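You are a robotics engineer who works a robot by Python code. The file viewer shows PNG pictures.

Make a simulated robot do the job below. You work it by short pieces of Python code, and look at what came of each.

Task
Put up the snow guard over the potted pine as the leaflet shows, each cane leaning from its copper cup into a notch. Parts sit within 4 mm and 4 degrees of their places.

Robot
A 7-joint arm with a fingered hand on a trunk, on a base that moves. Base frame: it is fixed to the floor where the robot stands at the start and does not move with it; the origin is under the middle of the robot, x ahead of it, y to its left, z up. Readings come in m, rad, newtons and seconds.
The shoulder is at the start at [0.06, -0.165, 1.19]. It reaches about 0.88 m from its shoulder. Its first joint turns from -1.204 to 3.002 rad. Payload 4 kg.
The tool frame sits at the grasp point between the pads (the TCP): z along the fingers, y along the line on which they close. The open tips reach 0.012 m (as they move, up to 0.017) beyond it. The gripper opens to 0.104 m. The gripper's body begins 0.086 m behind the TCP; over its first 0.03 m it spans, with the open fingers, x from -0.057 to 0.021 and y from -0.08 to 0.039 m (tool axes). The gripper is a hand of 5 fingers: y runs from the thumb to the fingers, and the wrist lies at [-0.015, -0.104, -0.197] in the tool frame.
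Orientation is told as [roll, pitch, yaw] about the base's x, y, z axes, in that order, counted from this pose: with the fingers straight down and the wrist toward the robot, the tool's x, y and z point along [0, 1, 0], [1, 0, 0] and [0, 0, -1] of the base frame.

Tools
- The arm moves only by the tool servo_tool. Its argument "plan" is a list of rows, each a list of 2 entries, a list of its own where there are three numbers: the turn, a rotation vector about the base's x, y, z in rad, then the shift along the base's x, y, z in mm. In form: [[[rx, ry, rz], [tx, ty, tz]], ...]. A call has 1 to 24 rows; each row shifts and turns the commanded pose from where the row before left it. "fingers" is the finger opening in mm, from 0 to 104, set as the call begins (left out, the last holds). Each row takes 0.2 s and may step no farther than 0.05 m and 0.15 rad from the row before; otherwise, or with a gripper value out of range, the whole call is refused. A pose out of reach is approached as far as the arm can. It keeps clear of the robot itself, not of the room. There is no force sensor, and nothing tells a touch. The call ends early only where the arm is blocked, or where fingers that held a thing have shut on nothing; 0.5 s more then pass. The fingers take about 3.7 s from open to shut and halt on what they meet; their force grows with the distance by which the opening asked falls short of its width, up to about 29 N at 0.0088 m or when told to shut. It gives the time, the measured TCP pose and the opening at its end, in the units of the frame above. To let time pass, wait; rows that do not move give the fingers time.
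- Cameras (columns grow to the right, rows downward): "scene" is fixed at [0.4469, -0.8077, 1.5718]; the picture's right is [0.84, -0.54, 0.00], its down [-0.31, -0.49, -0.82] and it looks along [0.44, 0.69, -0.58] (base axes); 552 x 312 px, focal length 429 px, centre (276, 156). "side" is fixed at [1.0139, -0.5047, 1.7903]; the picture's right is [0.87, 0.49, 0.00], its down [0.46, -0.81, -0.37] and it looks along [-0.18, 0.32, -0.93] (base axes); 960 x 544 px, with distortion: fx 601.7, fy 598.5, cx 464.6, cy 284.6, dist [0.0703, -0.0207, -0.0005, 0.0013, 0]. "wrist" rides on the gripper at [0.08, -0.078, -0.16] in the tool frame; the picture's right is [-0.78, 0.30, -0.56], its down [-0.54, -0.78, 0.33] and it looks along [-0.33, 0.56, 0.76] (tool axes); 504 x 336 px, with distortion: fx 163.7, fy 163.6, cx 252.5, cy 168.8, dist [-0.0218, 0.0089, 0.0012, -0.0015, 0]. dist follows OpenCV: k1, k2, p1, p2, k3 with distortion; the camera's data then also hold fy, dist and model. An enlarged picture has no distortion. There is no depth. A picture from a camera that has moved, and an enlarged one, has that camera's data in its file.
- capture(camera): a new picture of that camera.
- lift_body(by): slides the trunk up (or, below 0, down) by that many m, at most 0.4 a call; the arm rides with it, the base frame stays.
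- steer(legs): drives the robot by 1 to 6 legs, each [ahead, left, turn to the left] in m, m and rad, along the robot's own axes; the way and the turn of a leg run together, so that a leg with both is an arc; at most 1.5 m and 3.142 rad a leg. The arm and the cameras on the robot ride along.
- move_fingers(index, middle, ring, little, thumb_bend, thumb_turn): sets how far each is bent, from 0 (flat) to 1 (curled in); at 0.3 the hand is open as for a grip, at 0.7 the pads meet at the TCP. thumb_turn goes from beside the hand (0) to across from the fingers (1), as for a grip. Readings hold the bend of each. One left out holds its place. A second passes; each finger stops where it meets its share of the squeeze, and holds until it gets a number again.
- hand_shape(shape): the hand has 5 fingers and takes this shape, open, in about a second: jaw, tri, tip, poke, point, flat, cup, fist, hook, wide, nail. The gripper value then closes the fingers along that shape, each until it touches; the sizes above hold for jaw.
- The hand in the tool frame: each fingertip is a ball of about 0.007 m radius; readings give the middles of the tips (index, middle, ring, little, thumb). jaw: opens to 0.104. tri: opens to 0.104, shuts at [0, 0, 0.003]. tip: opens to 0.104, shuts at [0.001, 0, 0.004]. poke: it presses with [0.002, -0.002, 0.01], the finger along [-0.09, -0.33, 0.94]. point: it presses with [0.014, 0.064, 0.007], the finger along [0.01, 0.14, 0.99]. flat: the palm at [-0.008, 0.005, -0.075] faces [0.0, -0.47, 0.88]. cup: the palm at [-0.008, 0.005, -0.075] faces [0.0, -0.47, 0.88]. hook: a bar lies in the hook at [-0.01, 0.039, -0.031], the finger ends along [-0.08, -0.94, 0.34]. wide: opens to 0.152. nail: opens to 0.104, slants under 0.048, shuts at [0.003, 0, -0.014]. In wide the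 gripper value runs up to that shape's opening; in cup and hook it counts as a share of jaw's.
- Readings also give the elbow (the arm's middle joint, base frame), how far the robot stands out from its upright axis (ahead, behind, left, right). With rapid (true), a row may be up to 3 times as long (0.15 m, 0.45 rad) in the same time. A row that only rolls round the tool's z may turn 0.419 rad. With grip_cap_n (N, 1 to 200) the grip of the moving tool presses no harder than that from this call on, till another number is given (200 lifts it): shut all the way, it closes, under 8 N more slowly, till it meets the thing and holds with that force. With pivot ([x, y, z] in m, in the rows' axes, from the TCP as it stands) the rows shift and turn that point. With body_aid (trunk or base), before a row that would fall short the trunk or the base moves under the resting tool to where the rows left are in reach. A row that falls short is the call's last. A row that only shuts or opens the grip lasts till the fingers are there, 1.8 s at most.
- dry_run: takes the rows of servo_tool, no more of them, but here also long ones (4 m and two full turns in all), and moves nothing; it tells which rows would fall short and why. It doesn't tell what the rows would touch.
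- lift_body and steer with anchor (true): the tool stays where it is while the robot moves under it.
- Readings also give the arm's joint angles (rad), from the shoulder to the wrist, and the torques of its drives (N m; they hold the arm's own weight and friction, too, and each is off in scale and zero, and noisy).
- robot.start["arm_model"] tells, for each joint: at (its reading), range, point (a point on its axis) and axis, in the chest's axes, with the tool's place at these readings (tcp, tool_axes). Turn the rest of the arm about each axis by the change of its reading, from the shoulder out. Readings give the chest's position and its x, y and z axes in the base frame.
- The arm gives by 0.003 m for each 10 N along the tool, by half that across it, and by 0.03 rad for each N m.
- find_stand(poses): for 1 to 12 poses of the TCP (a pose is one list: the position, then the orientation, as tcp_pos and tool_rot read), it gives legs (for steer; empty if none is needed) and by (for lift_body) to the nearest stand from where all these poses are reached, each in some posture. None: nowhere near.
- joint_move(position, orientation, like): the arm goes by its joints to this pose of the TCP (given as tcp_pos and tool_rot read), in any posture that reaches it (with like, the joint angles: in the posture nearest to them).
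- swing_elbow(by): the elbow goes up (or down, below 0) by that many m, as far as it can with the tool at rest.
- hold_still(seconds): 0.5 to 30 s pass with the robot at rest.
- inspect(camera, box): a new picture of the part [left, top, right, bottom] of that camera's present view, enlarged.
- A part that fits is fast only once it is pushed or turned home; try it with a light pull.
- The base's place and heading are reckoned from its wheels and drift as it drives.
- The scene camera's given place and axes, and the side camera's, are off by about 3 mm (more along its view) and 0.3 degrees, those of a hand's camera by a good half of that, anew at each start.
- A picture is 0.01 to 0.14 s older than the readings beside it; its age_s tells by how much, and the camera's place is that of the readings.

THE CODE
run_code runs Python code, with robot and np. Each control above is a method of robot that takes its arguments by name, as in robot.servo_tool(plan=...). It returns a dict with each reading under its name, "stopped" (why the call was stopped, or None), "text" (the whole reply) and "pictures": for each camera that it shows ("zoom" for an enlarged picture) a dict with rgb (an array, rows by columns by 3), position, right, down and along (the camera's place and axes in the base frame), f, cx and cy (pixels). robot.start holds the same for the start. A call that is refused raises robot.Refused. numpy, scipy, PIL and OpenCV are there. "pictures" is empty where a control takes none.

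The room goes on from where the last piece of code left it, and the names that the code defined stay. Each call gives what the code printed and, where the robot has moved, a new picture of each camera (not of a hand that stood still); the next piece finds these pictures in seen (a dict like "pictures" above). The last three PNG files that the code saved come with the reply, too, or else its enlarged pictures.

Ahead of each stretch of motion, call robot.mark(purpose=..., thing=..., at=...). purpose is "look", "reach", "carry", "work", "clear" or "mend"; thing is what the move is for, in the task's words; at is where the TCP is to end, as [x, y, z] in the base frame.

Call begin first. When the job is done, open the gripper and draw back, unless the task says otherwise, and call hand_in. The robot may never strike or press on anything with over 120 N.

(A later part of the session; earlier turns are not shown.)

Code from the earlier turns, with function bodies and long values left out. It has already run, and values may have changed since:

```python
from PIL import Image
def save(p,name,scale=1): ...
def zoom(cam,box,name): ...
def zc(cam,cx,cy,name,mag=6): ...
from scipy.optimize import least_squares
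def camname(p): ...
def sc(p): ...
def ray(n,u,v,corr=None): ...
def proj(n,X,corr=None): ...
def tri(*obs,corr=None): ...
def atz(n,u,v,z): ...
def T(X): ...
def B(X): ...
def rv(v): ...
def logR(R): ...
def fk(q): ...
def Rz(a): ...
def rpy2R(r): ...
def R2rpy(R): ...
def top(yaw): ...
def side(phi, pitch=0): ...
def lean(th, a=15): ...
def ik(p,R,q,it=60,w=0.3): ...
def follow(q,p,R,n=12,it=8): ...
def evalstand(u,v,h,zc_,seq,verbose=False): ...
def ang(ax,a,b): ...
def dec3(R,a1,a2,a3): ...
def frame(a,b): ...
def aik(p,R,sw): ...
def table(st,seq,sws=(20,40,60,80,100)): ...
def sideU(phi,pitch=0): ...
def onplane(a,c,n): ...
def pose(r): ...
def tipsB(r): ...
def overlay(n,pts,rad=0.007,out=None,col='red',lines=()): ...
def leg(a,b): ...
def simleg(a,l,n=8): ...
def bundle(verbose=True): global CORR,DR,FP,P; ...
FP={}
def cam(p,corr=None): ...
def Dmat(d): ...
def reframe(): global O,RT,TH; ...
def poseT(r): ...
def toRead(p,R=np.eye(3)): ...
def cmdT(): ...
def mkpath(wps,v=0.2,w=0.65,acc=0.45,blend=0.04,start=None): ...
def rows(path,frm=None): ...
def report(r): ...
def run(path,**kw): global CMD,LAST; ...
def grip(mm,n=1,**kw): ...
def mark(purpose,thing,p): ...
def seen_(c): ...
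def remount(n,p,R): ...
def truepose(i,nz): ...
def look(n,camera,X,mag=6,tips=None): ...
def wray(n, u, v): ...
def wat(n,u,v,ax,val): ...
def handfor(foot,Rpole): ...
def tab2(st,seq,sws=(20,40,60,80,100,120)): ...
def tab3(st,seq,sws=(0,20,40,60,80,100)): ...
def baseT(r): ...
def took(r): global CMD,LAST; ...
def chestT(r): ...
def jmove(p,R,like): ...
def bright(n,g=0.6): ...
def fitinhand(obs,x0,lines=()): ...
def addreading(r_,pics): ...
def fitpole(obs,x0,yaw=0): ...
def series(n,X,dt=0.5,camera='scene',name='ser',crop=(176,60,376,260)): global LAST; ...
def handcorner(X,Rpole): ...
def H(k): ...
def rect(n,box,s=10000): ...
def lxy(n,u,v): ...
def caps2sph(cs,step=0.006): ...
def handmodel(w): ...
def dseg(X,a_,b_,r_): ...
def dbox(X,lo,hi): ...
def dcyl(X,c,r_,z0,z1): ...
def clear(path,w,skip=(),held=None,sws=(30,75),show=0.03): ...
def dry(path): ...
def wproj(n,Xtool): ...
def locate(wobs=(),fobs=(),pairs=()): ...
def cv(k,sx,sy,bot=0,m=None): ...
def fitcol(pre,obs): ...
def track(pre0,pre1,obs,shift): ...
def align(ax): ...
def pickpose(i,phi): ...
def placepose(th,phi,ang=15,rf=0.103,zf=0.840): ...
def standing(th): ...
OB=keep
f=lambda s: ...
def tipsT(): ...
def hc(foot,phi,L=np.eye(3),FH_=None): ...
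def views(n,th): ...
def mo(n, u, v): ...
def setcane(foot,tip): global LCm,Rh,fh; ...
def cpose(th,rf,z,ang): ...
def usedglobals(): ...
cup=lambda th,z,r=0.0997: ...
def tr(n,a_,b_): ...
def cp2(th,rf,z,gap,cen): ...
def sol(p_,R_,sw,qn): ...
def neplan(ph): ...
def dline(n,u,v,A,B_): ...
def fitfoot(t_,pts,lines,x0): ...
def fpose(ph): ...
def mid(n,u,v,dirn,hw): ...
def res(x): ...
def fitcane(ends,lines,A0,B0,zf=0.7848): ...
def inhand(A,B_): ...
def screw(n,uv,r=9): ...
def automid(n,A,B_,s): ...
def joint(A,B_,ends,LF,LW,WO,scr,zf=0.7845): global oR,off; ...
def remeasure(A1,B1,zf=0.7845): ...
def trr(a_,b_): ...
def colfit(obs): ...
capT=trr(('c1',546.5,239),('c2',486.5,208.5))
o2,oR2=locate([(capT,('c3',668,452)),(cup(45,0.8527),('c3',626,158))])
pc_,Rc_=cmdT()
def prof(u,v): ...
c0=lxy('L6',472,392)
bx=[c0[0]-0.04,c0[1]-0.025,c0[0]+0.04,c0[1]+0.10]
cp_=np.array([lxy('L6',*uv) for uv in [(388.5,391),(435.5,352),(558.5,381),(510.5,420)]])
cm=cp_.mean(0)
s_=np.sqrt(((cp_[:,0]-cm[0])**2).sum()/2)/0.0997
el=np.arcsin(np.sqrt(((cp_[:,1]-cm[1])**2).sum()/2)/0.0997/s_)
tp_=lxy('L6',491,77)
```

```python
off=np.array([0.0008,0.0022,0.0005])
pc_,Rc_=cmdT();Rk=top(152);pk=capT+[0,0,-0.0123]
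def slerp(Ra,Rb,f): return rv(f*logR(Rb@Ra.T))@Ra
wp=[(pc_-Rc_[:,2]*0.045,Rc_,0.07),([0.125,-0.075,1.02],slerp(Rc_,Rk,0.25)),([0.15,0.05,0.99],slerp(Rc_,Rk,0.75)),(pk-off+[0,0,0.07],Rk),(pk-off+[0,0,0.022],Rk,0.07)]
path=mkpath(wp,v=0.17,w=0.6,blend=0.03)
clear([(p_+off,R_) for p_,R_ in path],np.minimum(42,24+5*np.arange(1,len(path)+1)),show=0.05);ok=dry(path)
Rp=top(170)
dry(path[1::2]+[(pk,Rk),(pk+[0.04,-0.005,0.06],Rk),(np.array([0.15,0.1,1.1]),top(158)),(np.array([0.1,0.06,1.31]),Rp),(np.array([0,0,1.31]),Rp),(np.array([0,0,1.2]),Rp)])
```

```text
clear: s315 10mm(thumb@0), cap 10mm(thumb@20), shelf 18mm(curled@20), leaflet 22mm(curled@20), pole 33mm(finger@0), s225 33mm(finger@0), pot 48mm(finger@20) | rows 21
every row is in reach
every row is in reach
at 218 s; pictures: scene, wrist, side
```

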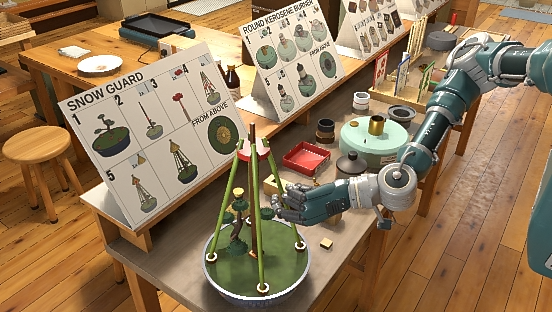

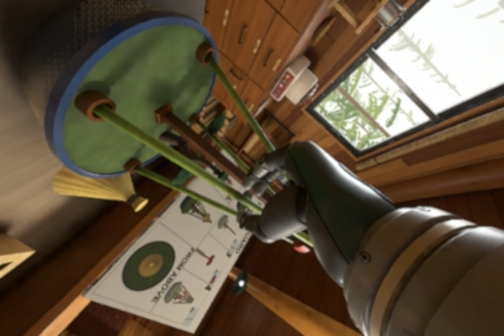

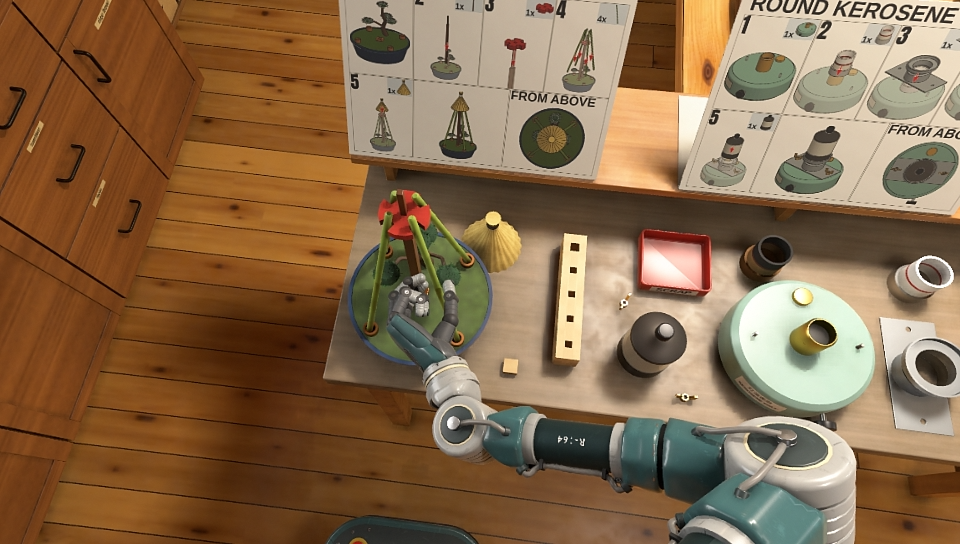

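```python
mark('reach','cap',pk);run(path,fingers=42)
pc_,Rc_=cmdT();oR=np.eye(3);sm=pc_+Rc_@np.mean([FP[k] for k in ('s1','s2','s3','s4')],0)
look('k1','side',(sm+capT)/2,6);look('k4','scene',sm*0.6+capT*0.4,5);look('k3','wrist',capT,3)
for k,F_ in FP.items():
    if k[0]=='s': print(k,proj('k1',B(pc_+off+Rc_@F_)).round(0),proj('k4',B(pc_+off+Rc_@F_)).round(0))
```

```text
t 225.1 stopped None tcp [0.105  0.1367 0.8955] err mm [-0.7  2.3 -0.7] deg [ 0.07 -0.1   0.14] grip 0.0412 
 q [0.986, 0.297, -0.874, 0.562, 1.473, -1.007, -1.176] tq [19.39, 2.38, 4.31, 4.26, 0.49, 0.16, 0.16] trunk [-0.846, 0.064] 
 tips [[0.0088, 0.028, 0.0038], [-0.0074, 0.0279, 0.004], [-0.0245, -0.006, -0.0553], [-0.0359, -0.0078, -0.0618], [-0.0003, -0.0292, 0.0034]]
s1 [549. 166.] [616.  85.]
s2 [603.  96.] [575.  36.]
s3 [462. 156.] [522. 177.]
s4 [516.  89.] [483. 126.]
at 225 s; pictures: scene, wrist, side, k1.png, k4.png, k3.png
```

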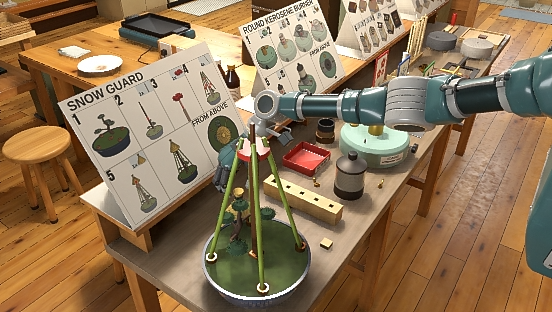

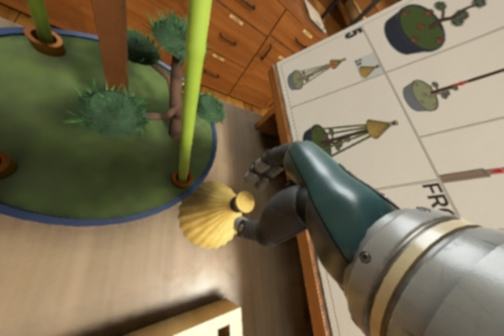

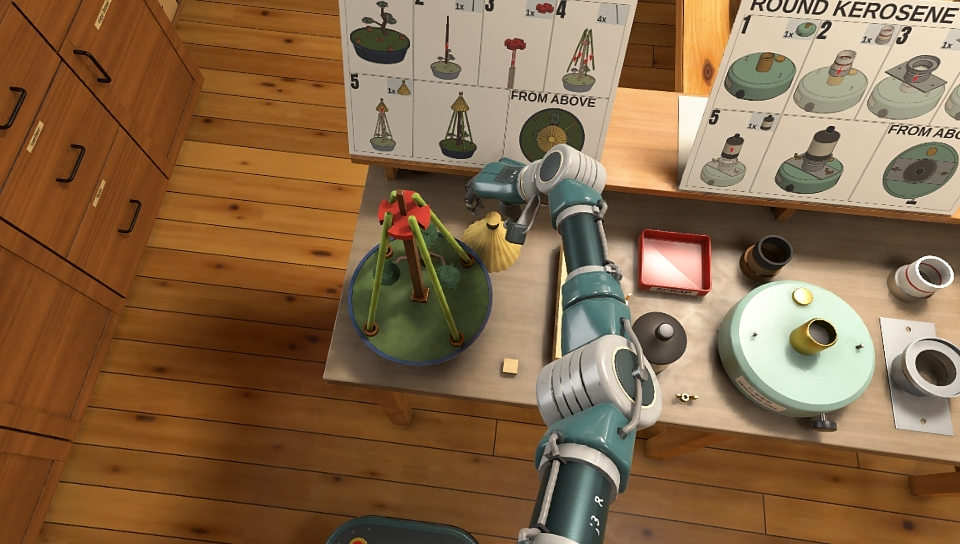

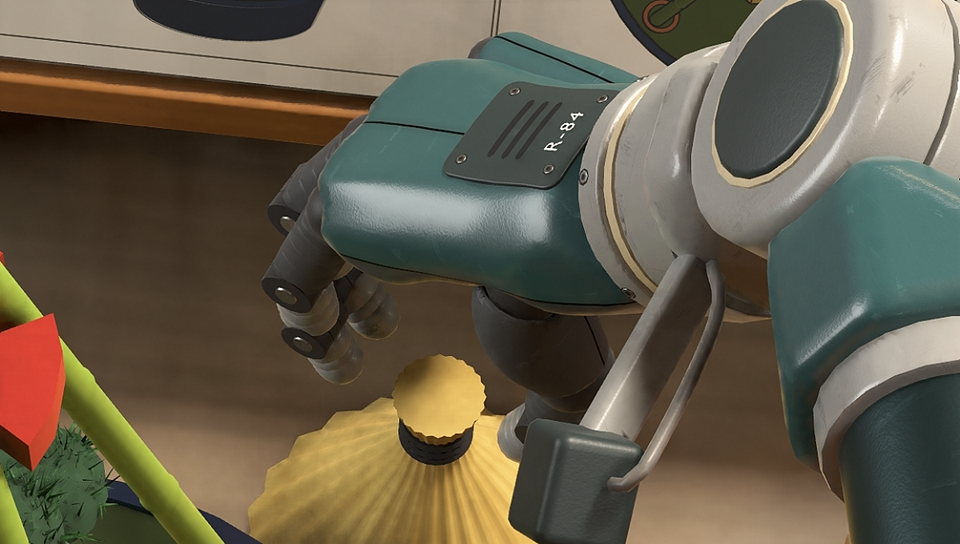

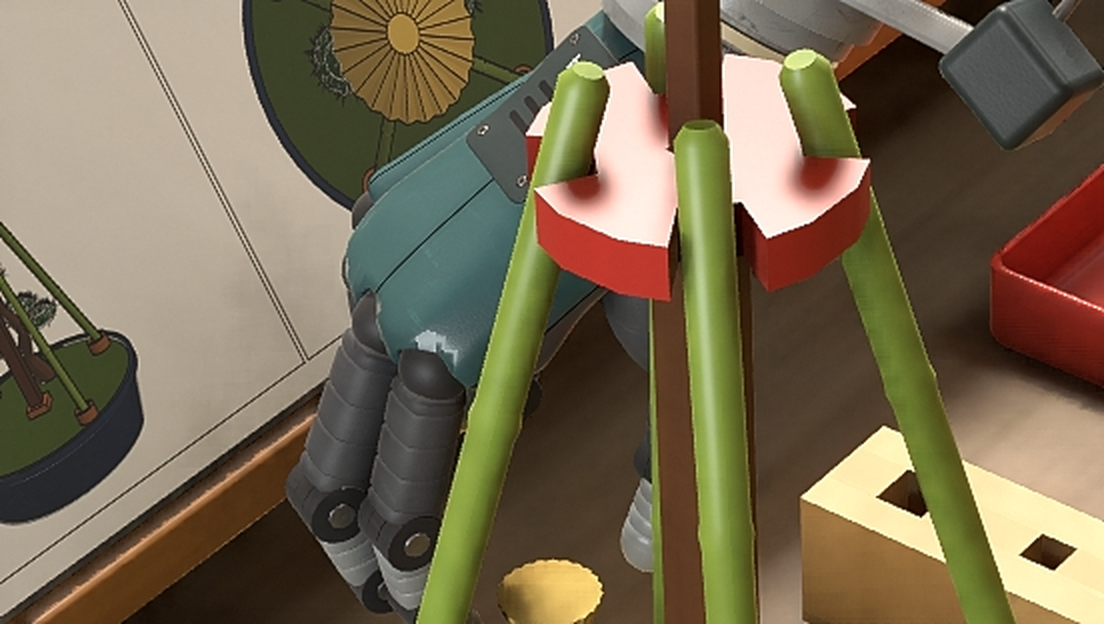

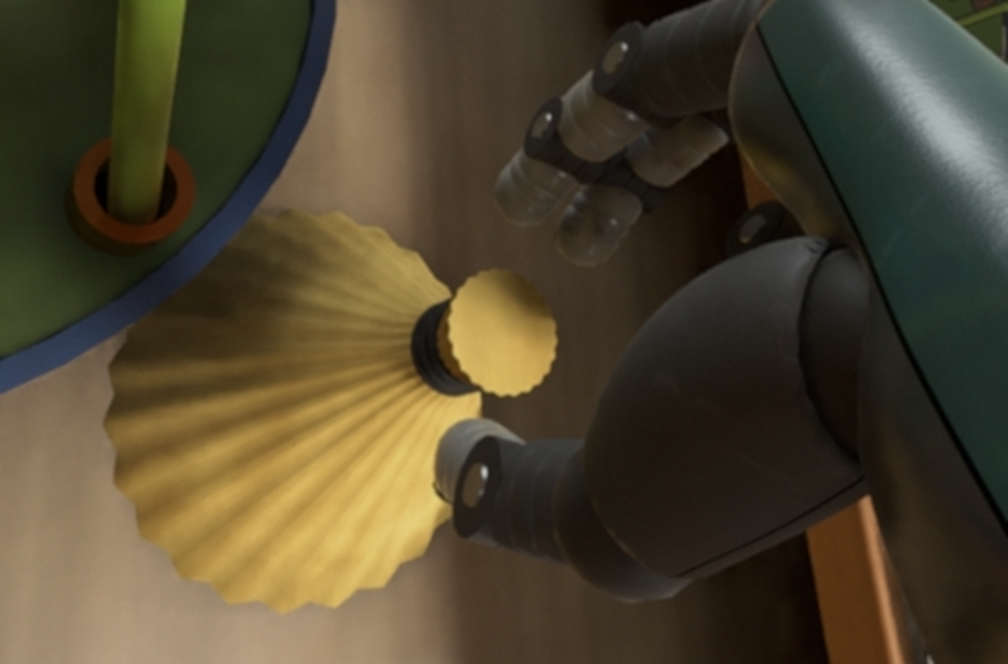

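```python
off,oR=locate([(capT,('k3',502,333)),(cup(45,0.8527),('k3',135,189))],[(FP['s1'],('k1',548.5,169),1.5),(FP['s2'],('k1',602,99.5),1.5),(FP['s3'],('k1',461,159),1.5),(FP['s4'],('k1',515,91.5),1.5),(FP['s2'],('k4',574.5,39),1.5),(FP['s3'],('k4',521.5,181),1.5),(FP['s4'],('k4',483,130),1.5)])
path=mkpath([(pk-off,oR.T@Rk)],v=0.035)
m_=clear([(p_+off,R_) for p_,R_ in path],42)
if m_>0.004 and np.linalg.norm(off-[0.0008,0.0022,0.0005])<0.003:
    run(path);grip(0,1,grip_cap_n=5)
    look('k1','side',capT,6);look('k4','scene',capT,6);look('k3','wrist',capT-[0,0,0.02],3)
```

```text
true-cmd mm [ 0.9  2.6 -0.5] deg [ 0.26 -0.11  0.04] res [ 1.4 -0.  -0.3  0.2  0.  -0.2  0.1 -0.5  0.1 -0.5 -0.1 -0.5  0.3  0.3  0.3 -0.   0.  -0.1]
clear: cap 8mm(thumb@1), shelf 11mm(curled@2), leaflet 18mm(curled@1) | rows 4
t 226.7 stopped None tcp [0.1049 0.1346 0.8734] err mm [-0.6  0.6 -1.8] deg [ 0.24 -0.03  0.13] grip 0.0412 
 q [1.004, 0.23, -0.846, 0.4, 1.496, -0.986, -1.295] tq [20.16, 1.0, 3.74, 3.97, 0.61, 0.12, 0.05] trunk [-0.846, 0.064] 
 tips [[0.0088, 0.028, 0.0038], [-0.0074, 0.0279, 0.004], [-0.0245, -0.006, -0.0553], [-0.0359, -0.0078, -0.0618], [-0.0003, -0.0292, 0.0034]]
t 228.7 stopped None tcp [0.1045 0.1347 0.8736] err mm [-1.   0.7 -1.6] deg [ 0.24 -0.03  0.13] grip 0.0139 
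 q [1.004, 0.23, -0.846, 0.4, 1.496, -0.986, -1.295] tq [19.26, 1.76, 3.35, 4.17, 0.49, 0.14, 0.06] trunk [-0.846, 0.064] 
 tips [[0.0095, 0.0121, 0.0046], [-0.0086, 0.0128, 0.0027], [-0.0252, -0.0067, -0.0607], [-0.0366, -0.007, -0.0667], [0.0, -0.0177, 0.0039]]
at 229 s; pictures: scene, wrist, side, k1.png, k4.png, k3.png
```

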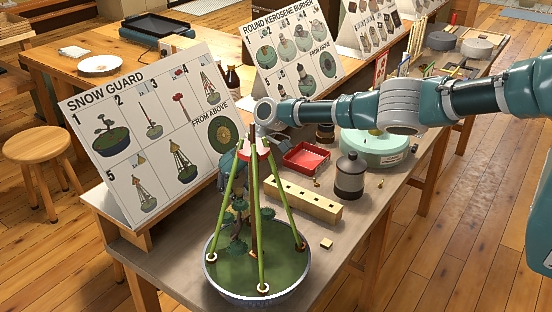

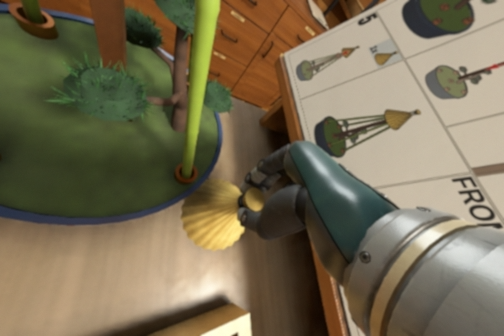

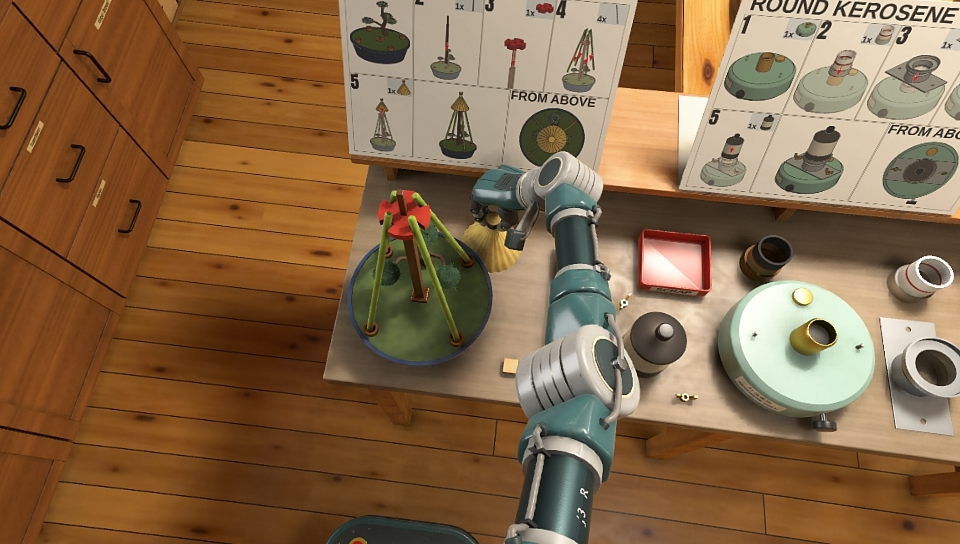

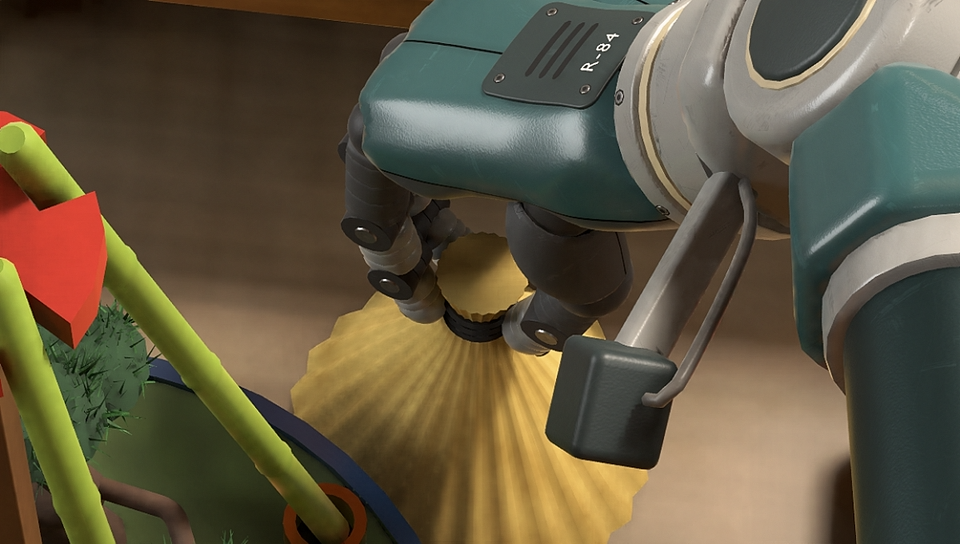

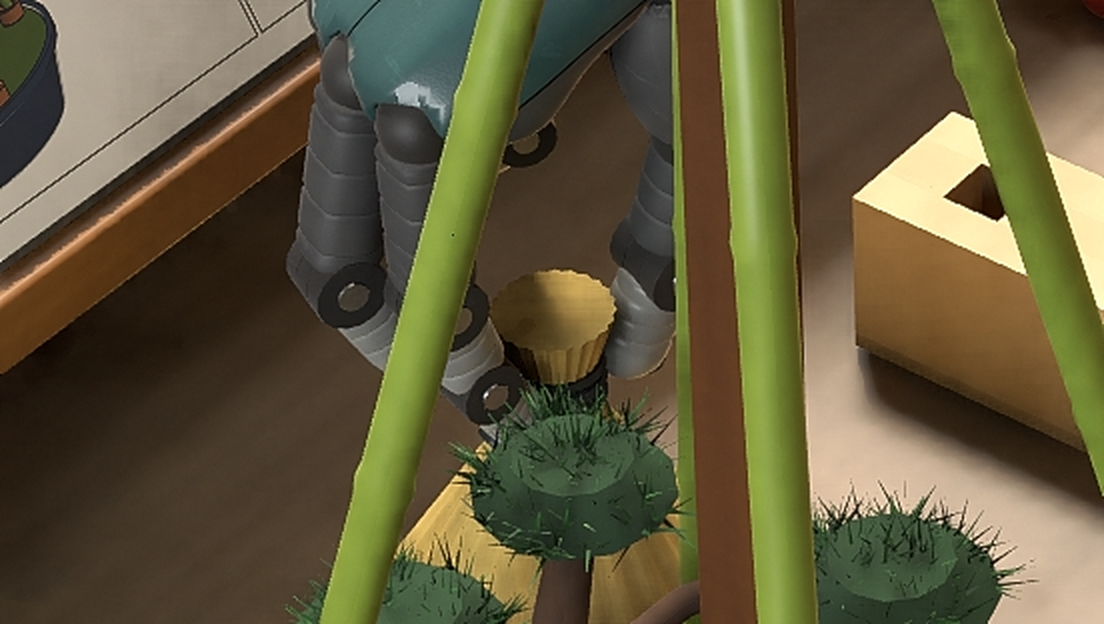

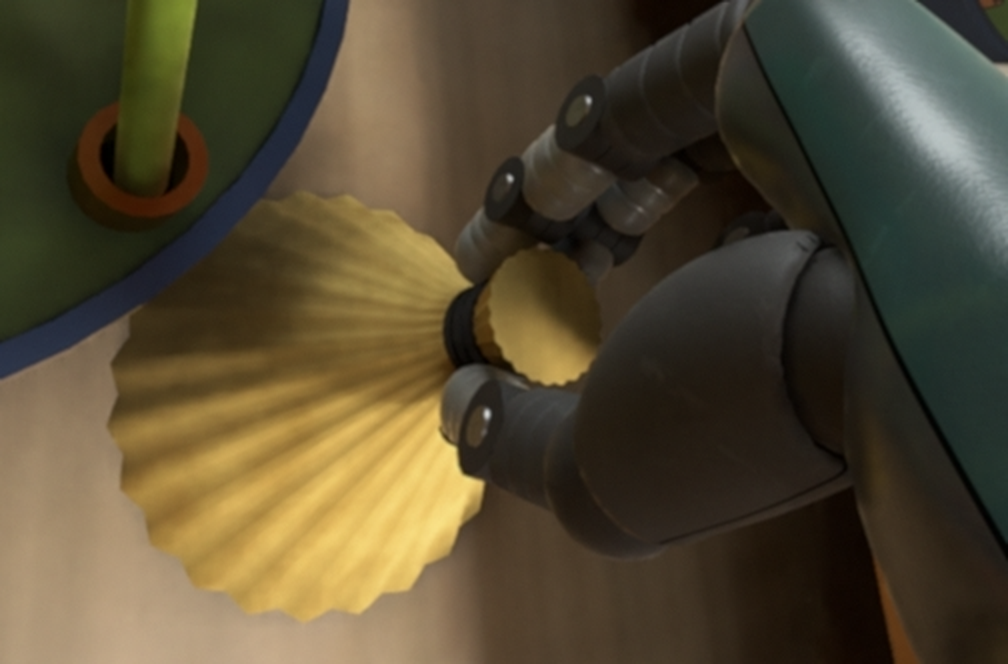

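```python
capOB=OB.pop('cap')
hcap=[(np.array([0,0,0.02]),np.array([0.054*np.cos(t),0.054*np.sin(t),0.089]),0.003) for t in np.arange(0,6.28,0.2)]
OB['pot']=lambda X:np.minimum(dcyl(X,[0,0],0.123,0.825,0.842),dcyl(X,[0,0],0.113,0.80,0.853))
pc_,Rc_=cmdT();Rp=top(165)
wp=[(pc_+[0.004,0,0.012],Rc_,0.04),(pc_+[0.036,-0.004,0.045],Rc_,0.08),([0.15,0.105,1.08],top(156)),([0.095,0.06,1.315],Rp),([0,0,1.315]-off,Rp),([0,0,1.268]-off,Rp,0.06)]
path=mkpath(wp,v=0.19,acc=0.3,blend=0.04)
clear([(p_+off,R_) for p_,R_ in path],16,held=hcap,sws=(20,50,80,110),show=0.06);ok=dry(path)
for p_,R_ in path: print((p_+off).round(3),end=' ')
```

```text
clear: table 6mm(held@0), pot 6mm(held@1), shelf 11mm(curled@0), leaflet 18mm(curled@0), s45 27mm(held@4), pole 35mm(held@24), s315 39mm(held@24), s225 39mm(held@24), s135 39mm(held@24), rack 39mm(held@4), collar 48mm(held@24), tree 60mm(finger@0) | rows 25
every row is in reach
[0.108 0.137 0.879] [0.111 0.136 0.887] [0.12  0.135 0.896] [0.13  0.134 0.908] [0.138 0.132 0.92 ] [0.143 0.13  0.938] [0.145 0.125 0.969] [0.147 0.119 1.006] [0.149 0.113 1.042] [0.148 0.107 1.078] [0.143 0.101 1.114] [0.135 0.094 1.15 ] [0.126 0.087 1.185] [0.118 0.081 1.22 ] [0.11  0.074 1.256] [0.1   0.067 1.29 ] [0.082 0.054 1.31 ] [0.054 0.035 1.315] [0.026 0.017 1.315] [0.008 0.005 1.312] [0.003 0.002 1.306] [0.    0.    1.297] [-0.    -0.     1.285] [-0.    -0.     1.274] [-0.    -0.     1.268]
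at 229 s; pictures: scene, wrist, side
```

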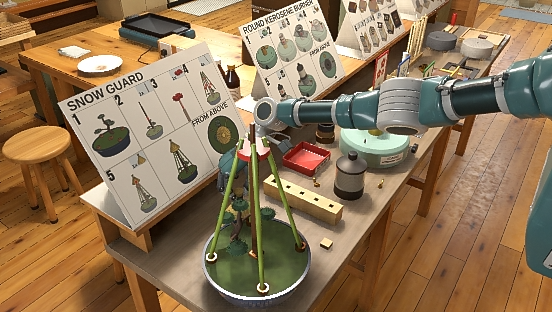

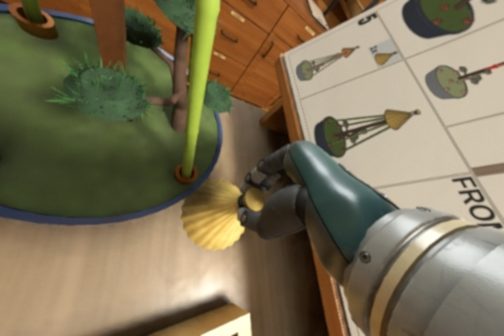

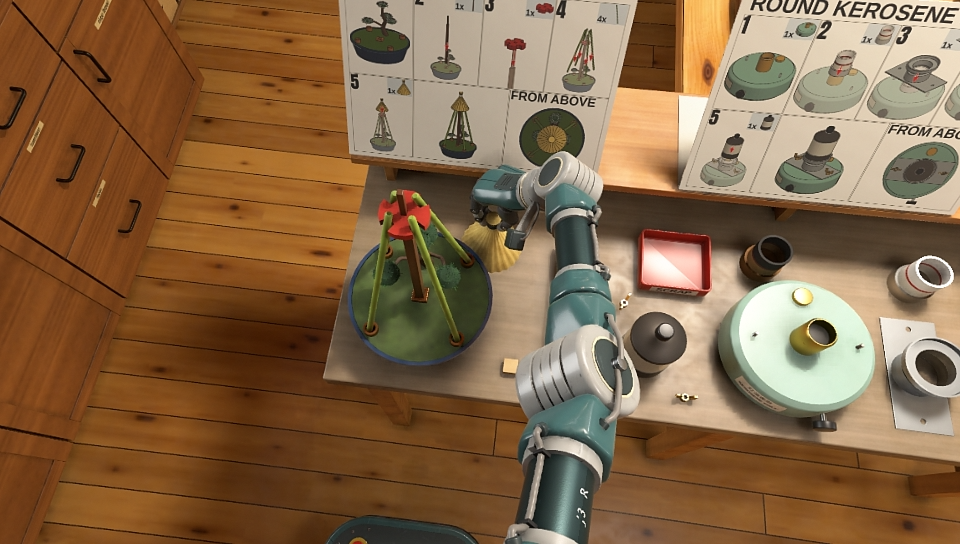

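```python
wp[0]=(pc_+[0.006,0,0.010],Rc_,0.04)
path=mkpath(wp,v=0.2,acc=0.32,blend=0.04);print(len(path))
mark('carry','cap',path[-1][0]);run(path)
def capviews(n):
    c=cmdT()[0]+off
    look(n+'s','scene',c-[0,0,0.045],4.2);look(n+'d','side',c-[0,0,0.06],4.2);zc('wrist',228,210,n+'w',3.5)
capviews('u1')
```

```text
24
t 234.1 stopped None tcp [-0.0008 -0.0035  1.269 ] err mm [ 0.1 -0.9  0.5] deg [ 0.18  0.01 -0.3 ] grip 0.0129 
 q [1.342, 0.522, -0.864, 1.592, 1.562, -1.539, -0.312] tq [18.46, 0.82, 8.76, 0.93, 0.18, 0.56, 0.07] trunk [-0.846, 0.064] 
 tips [[0.0085, 0.0116, 0.0035], [-0.0092, 0.0134, 0.0043], [-0.0245, -0.005, -0.0617], [-0.035, -0.0072, -0.0677], [0.0, -0.0177, 0.0039]]
at 234 s; pictures: scene, wrist, side, u1s.png, u1d.png, u1w.png
```

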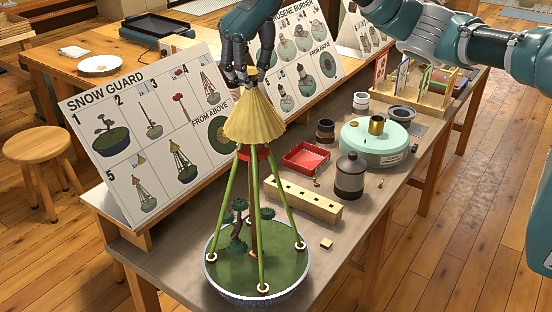

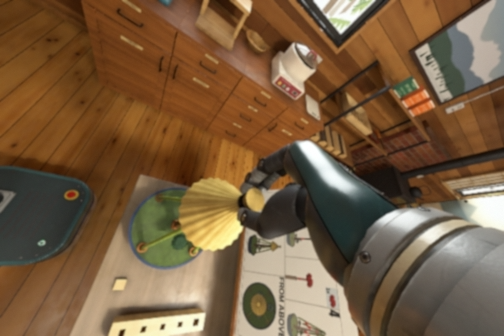

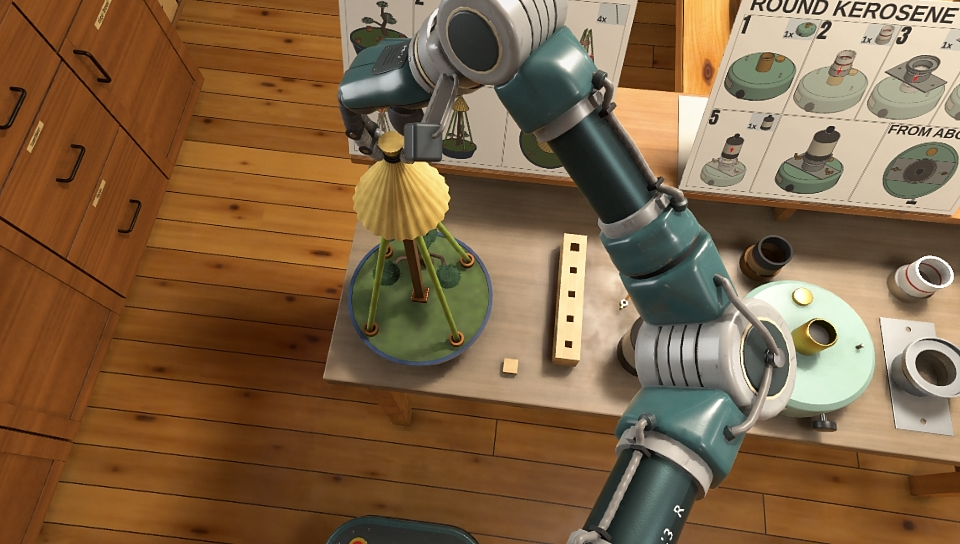

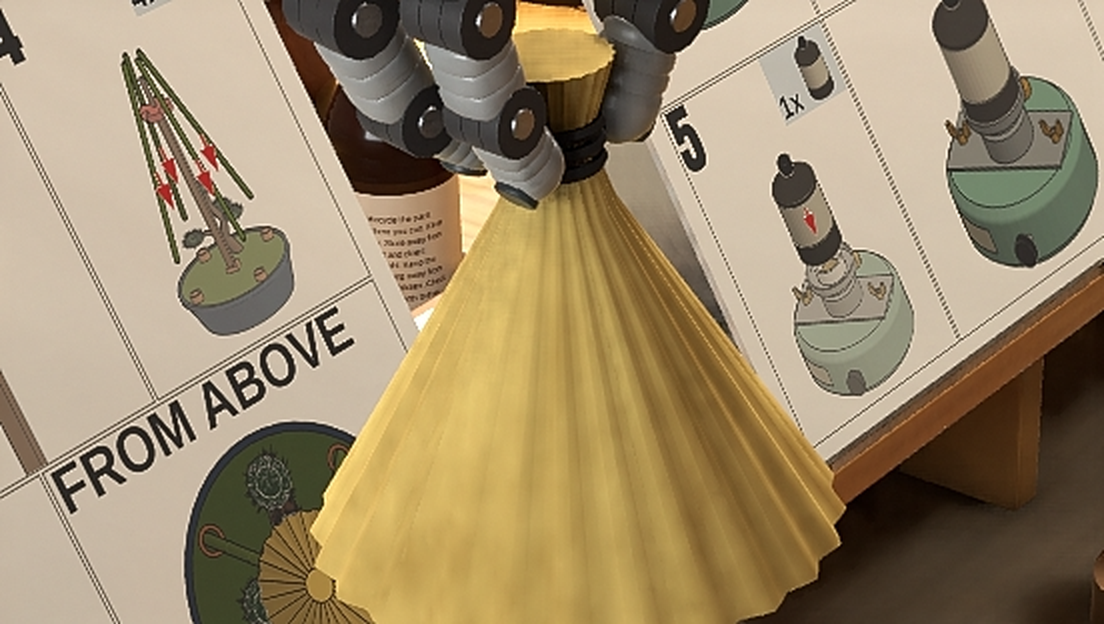

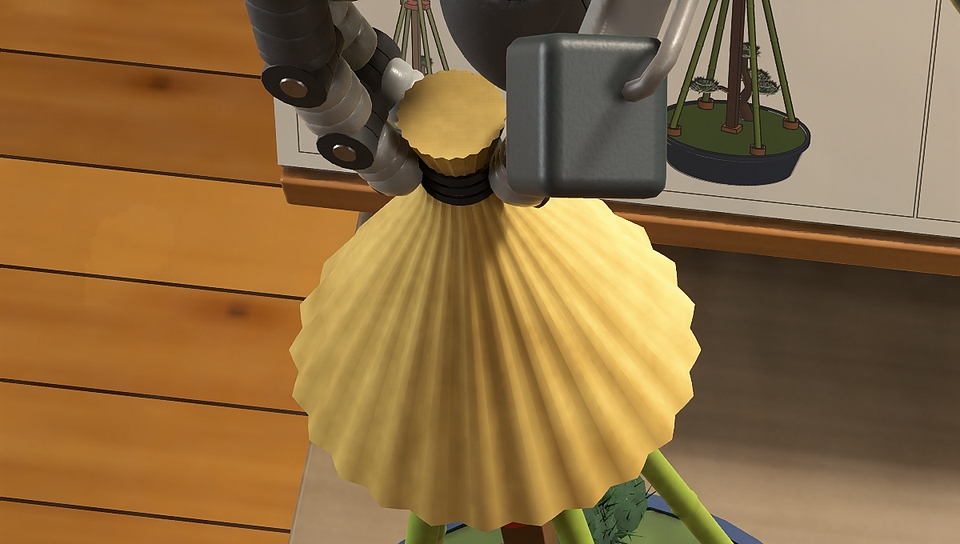

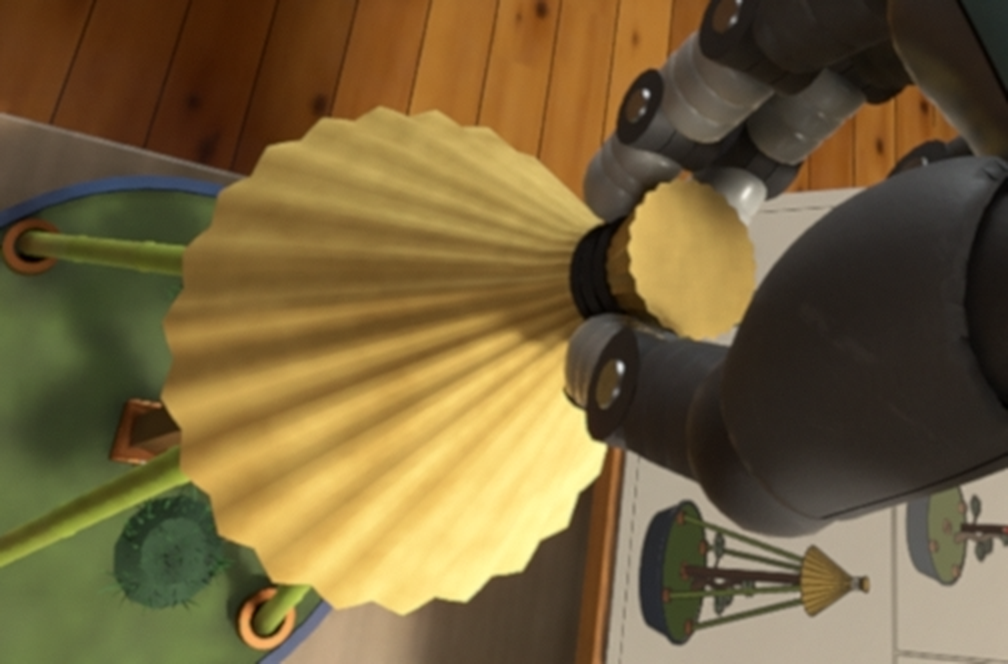

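```python
def capfit(tops,rims,x0):
    th_=np.radians(np.arange(0,360,0.25));U=np.c_[np.cos(th_),np.sin(th_),0*th_]
    def res(x):
        R=rv([x[3],x[4],0]);o_=[(x[6]-0.1055)/0.0005]
        for n,u,v in tops: o_.extend((proj(n,B(x[:3]))-[u,v])/1.0)
        for n,pts in rims.items():
            cen_=x[:3]-R[:,2]*x[6];cv_=proj(n,B(cen_+x[5]*U@R.T));c2=proj(n,B(cen_))
            for q in pts:
                i=np.linalg.norm(cv_-q,axis=1).argmin();t2=cv_[(i+1)%len(cv_)]-cv_[i-1];t2/=np.linalg.norm(t2);d=np.array(q)-cv_[i];o_.append((d[0]*t2[1]-d[1]*t2[0])/1.5)
        return o_
    s=least_squares(res,np.r_[x0,0,0,0.057,0.1055],x_scale=[.001]*3+[.01,.01,.001,.001],diff_step=None);R=rv([s.x[3],s.x[4],0])
    print('top',s.x[:3],'rim centre',s.x[:3]-R[:,2]*s.x[6],'tilt',np.degrees(s.x[3:5]).round(2),'r,h',s.x[5:],np.round(s.fun,1));return s.x[:3],R
ct,cR=capfit([('u1s',557,54),('u1d',451,114)],{'u1d':[(302,302),(289,350),(293,399),(310,442),(340,480),(382,509),(432,526),(485,532),(540,525),(590,506),(636,478),(673,441),(694,398),(701,350),(695,304),(676,261),(645,225)],'u1s':[(310,535),(331,585),(841,542),(846,507),(818,577),(776,612)]},[0,0,1.28])
capfit([('c1',546.5,239),('c2',486.5,208.5)],{'c2':[(651,333),(657,374),(651,418),(632,459),(603,493),(563,519),(517,534),(468,539),(633,293),(605,258),(296,320),(316,282),(346,248)]},capT);
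```

```text
top [ 0.0013 -0.0018  1.2804] rim centre [ 0.0018 -0.0038  1.1748] tilt [-1.12 -0.27] r,h [0.0571 0.1056] [ 0.1 -2.8 -2.2  0.3  4.4  0.8 -0.2 -0.2 -0.7 -1.  -0.6  0.5  0.8  1.3  2.1  0.9 -0.9 -0.7  0.3  0.2 -0.4 -0.7  0.5  0.5 -0.2 -0.  -0.4 -1.7]
top [0.1065 0.1367 0.887 ] rim centre [0.1066 0.1367 0.7815] tilt [-0.01 -0.08] r,h [0.0571 0.1055] [-0.   0.3  0.2  0.  -0.6  0.1 -0.  -0.2 -0.2 -0.5 -0.   0.6  0.1  0.3  0.1 -0.1  0.3 -0.4]
at 234 s; pictures: none, as the robot has not moved
```

```python
ct,cR=capfit([('u1s',548,55),('u1d',451,114)],{'u1d':[(302,302),(289,350),(293,399),(310,442),(340,480),(382,509),(432,526),(485,532),(540,525),(636,478),(673,441),(694,398),(701,350),(695,304),(676,261),(645,225)],'u1s':[(310,535),(331,585),(841,542),(846,507),(818,577),(776,612)]},[0,0,1.28])
pc_,Rc_=cmdT();fh=Rc_.T@(ct-pc_);Rh=Rc_.T@cR
cap_at=lambda z,c=(-0.0002,-0.0004):handfor([c[0],c[1],z],np.eye(3))
look('pl0s','scene',[0,0,1.05],6);look('pl0d','side',[0,0,1.0],6)
path=mkpath([cap_at(1.272)+(0.02,),cap_at(1.226)],v=0.03,w=0.08,blend=0.003)
if dry(path):
    mark('carry','cap',cap_at(1.215)[0]);run(path);capviews('u2');look('u2s','scene',[0,0,1.145],3.2)
```

```text
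top [ 0.0008 -0.0005  1.2797] rim centre [ 0.0018 -0.0039  1.1744] tilt [-1.83 -0.55] r,h [0.0572 0.1054] [-0.3 -0.2 -0.8 -0.4  1.4  0.1 -0.5 -0.2 -0.5 -0.8 -0.5  0.5  0.7  1.3  1.  -0.7 -0.3  0.6  0.4 -0.6 -1.3  0.2  2.1 -0.1  0.5 -0.6 -2. ]
every row is in reach
t 236.7 stopped None tcp [-0.0022 -0.0028  1.2144] err mm [-0.1 -0.6 -0.4] deg [ 0.04  0.01 -0.32] grip 0.0129 
 q [1.237, 0.565, -0.899, 1.658, 1.504, -1.431, -0.346] tq [17.13, 1.74, 8.96, 1.91, 0.17, 0.67, 0.06] trunk [-0.846, 0.064] 
 tips [[0.0085, 0.0116, 0.0035], [-0.0092, 0.0134, 0.0043], [-0.0245, -0.005, -0.0617], [-0.035, -0.0072, -0.0677], [0.0, -0.0177, 0.0039]]
at 237 s; pictures: scene, wrist, side, u2d.png, u2w.png, u2s.png
```

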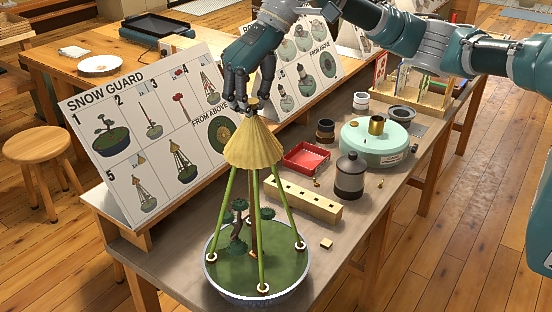

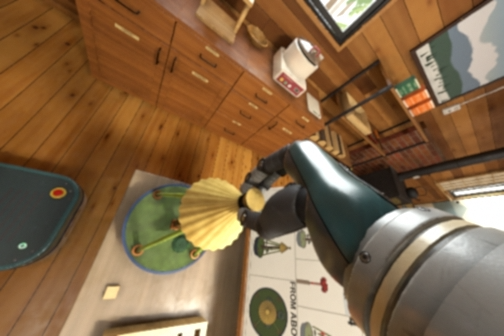

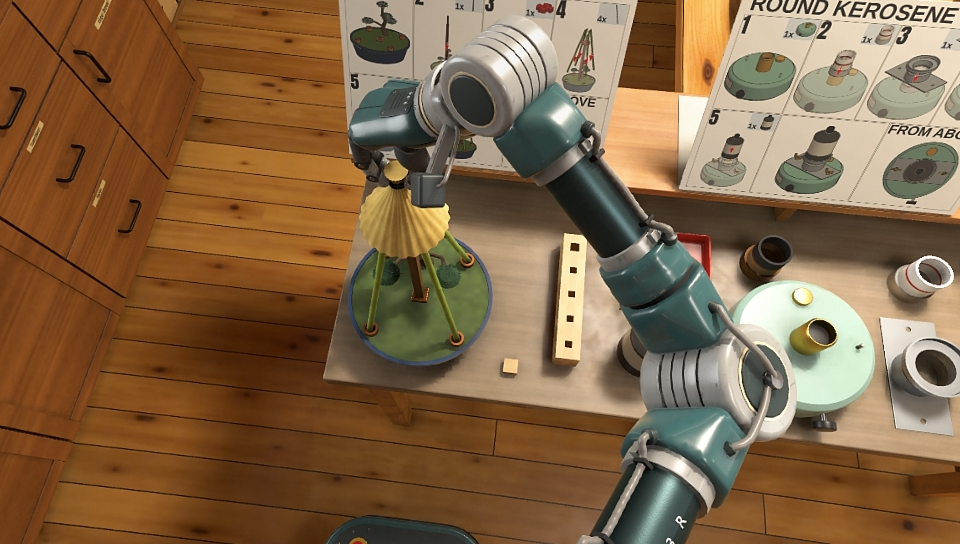

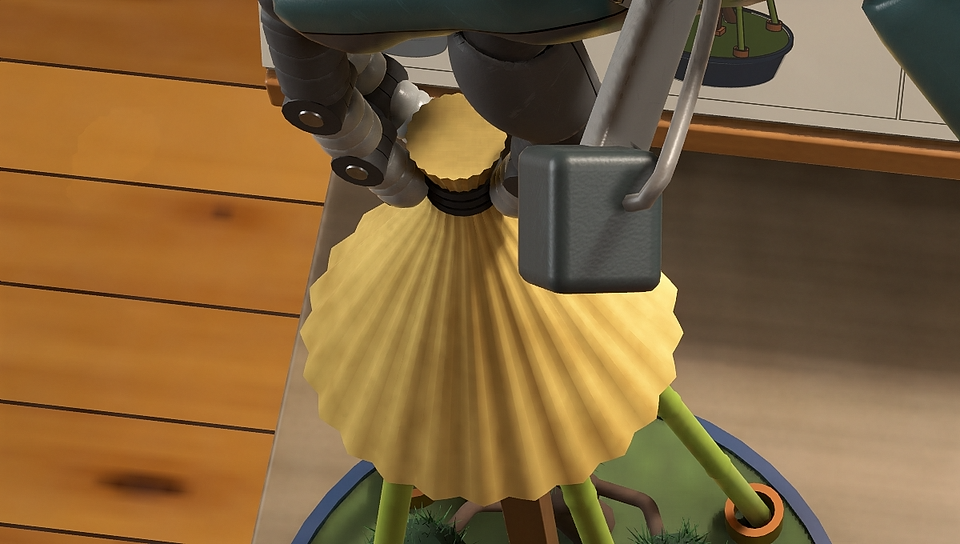

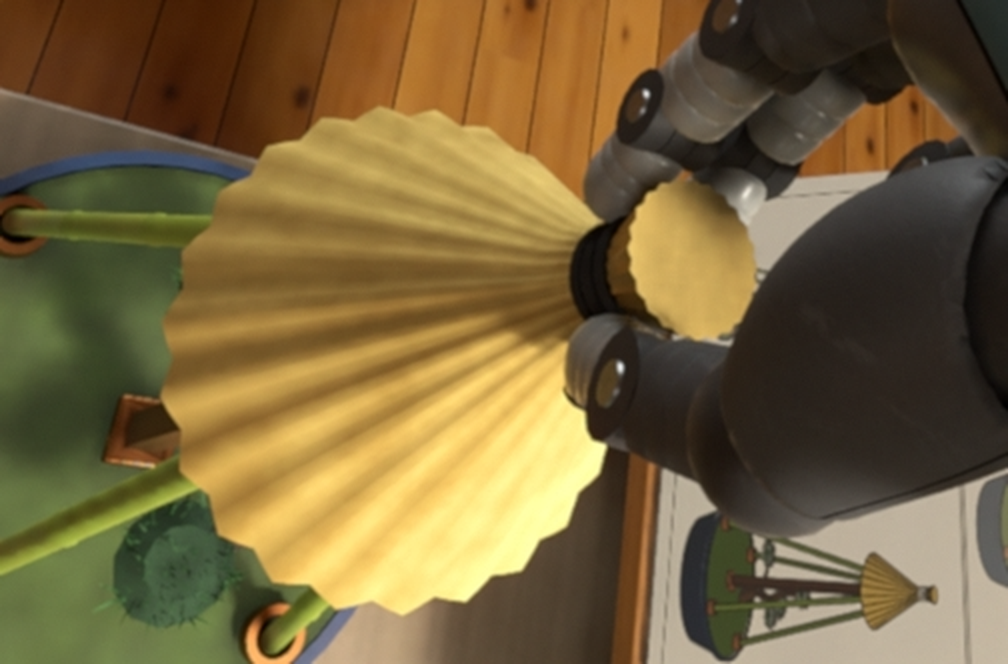

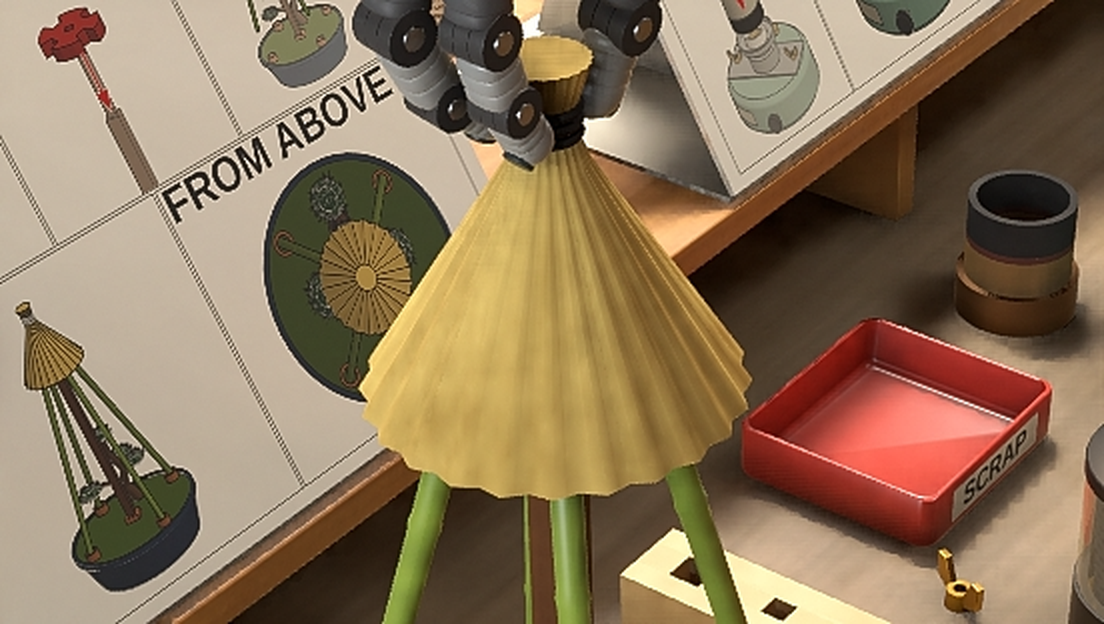

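```python
ct,cR=capfit([('u2s',545,59),('u2d',456,137)],{'u2d':[(331,250),(309,289),(301,332),(304,375),(319,416),(346,453),(384,481),(428,499),(478,506),(528,501),(575,484),(617,458),(652,421),(676,378),(683,333),(677,289)],'u2s':[(360,386),(364,416),(382,445),(412,469),(453,487),(500,497),(549,499),(602,495),(650,484),(694,464),(728,439),(747,410),(752,380),(744,350)]},[0,0,1.226])
pc_,Rc_=cmdT();fh=Rc_.T@(ct-pc_);Rh=Rc_.T@cR
if np.linalg.norm(ct-[0,0,1.226])<0.003:
    run(mkpath([cap_at(1.224),cap_at(1.2148)],v=0.012,w=0.05,blend=0.001));capviews('u3');look('u3s','scene',[0,0,1.145],3.2)
```

```text
top [ 0.     -0.0003  1.2264] rim centre [-0.0004 -0.001   1.121 ] tilt [-0.37  0.22] r,h [0.0569 0.1054] [-0.2 -1.  -0.5 -0.6  0.8  0.1 -0.6  0.4  0.4  0.1 -0.6 -0.2 -0.2  0.2  0.6  1.6  1.4  1.1 -0.5 -0.3 -0.3  0.2  0.6  0.1 -0.6 -0.8 -0.5  0.3  0.  -0.4 -0.1
 -0.7 -0.3 -0.2 -1.3]
t 238.0 stopped None tcp [-0.0029 -0.004   1.2036] err mm [-0.6 -1.8  0.4] deg [ 0.27  0.25 -0.33] grip 0.013 
 q [1.213, 0.572, -0.904, 1.676, 1.484, -1.408, -0.353] tq [16.35, 1.9, 8.27, 1.59, 0.1, 0.5, 0.04] trunk [-0.846, 0.064] 
 tips [[0.0099, 0.0104, 0.0035], [-0.0092, 0.0134, 0.0043], [-0.0245, -0.005, -0.0617], [-0.035, -0.0072, -0.0677], [0.0, -0.0177, 0.0039]]
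at 238 s; pictures: scene, wrist, side, u3d.png, u3w.png, u3s.png
```

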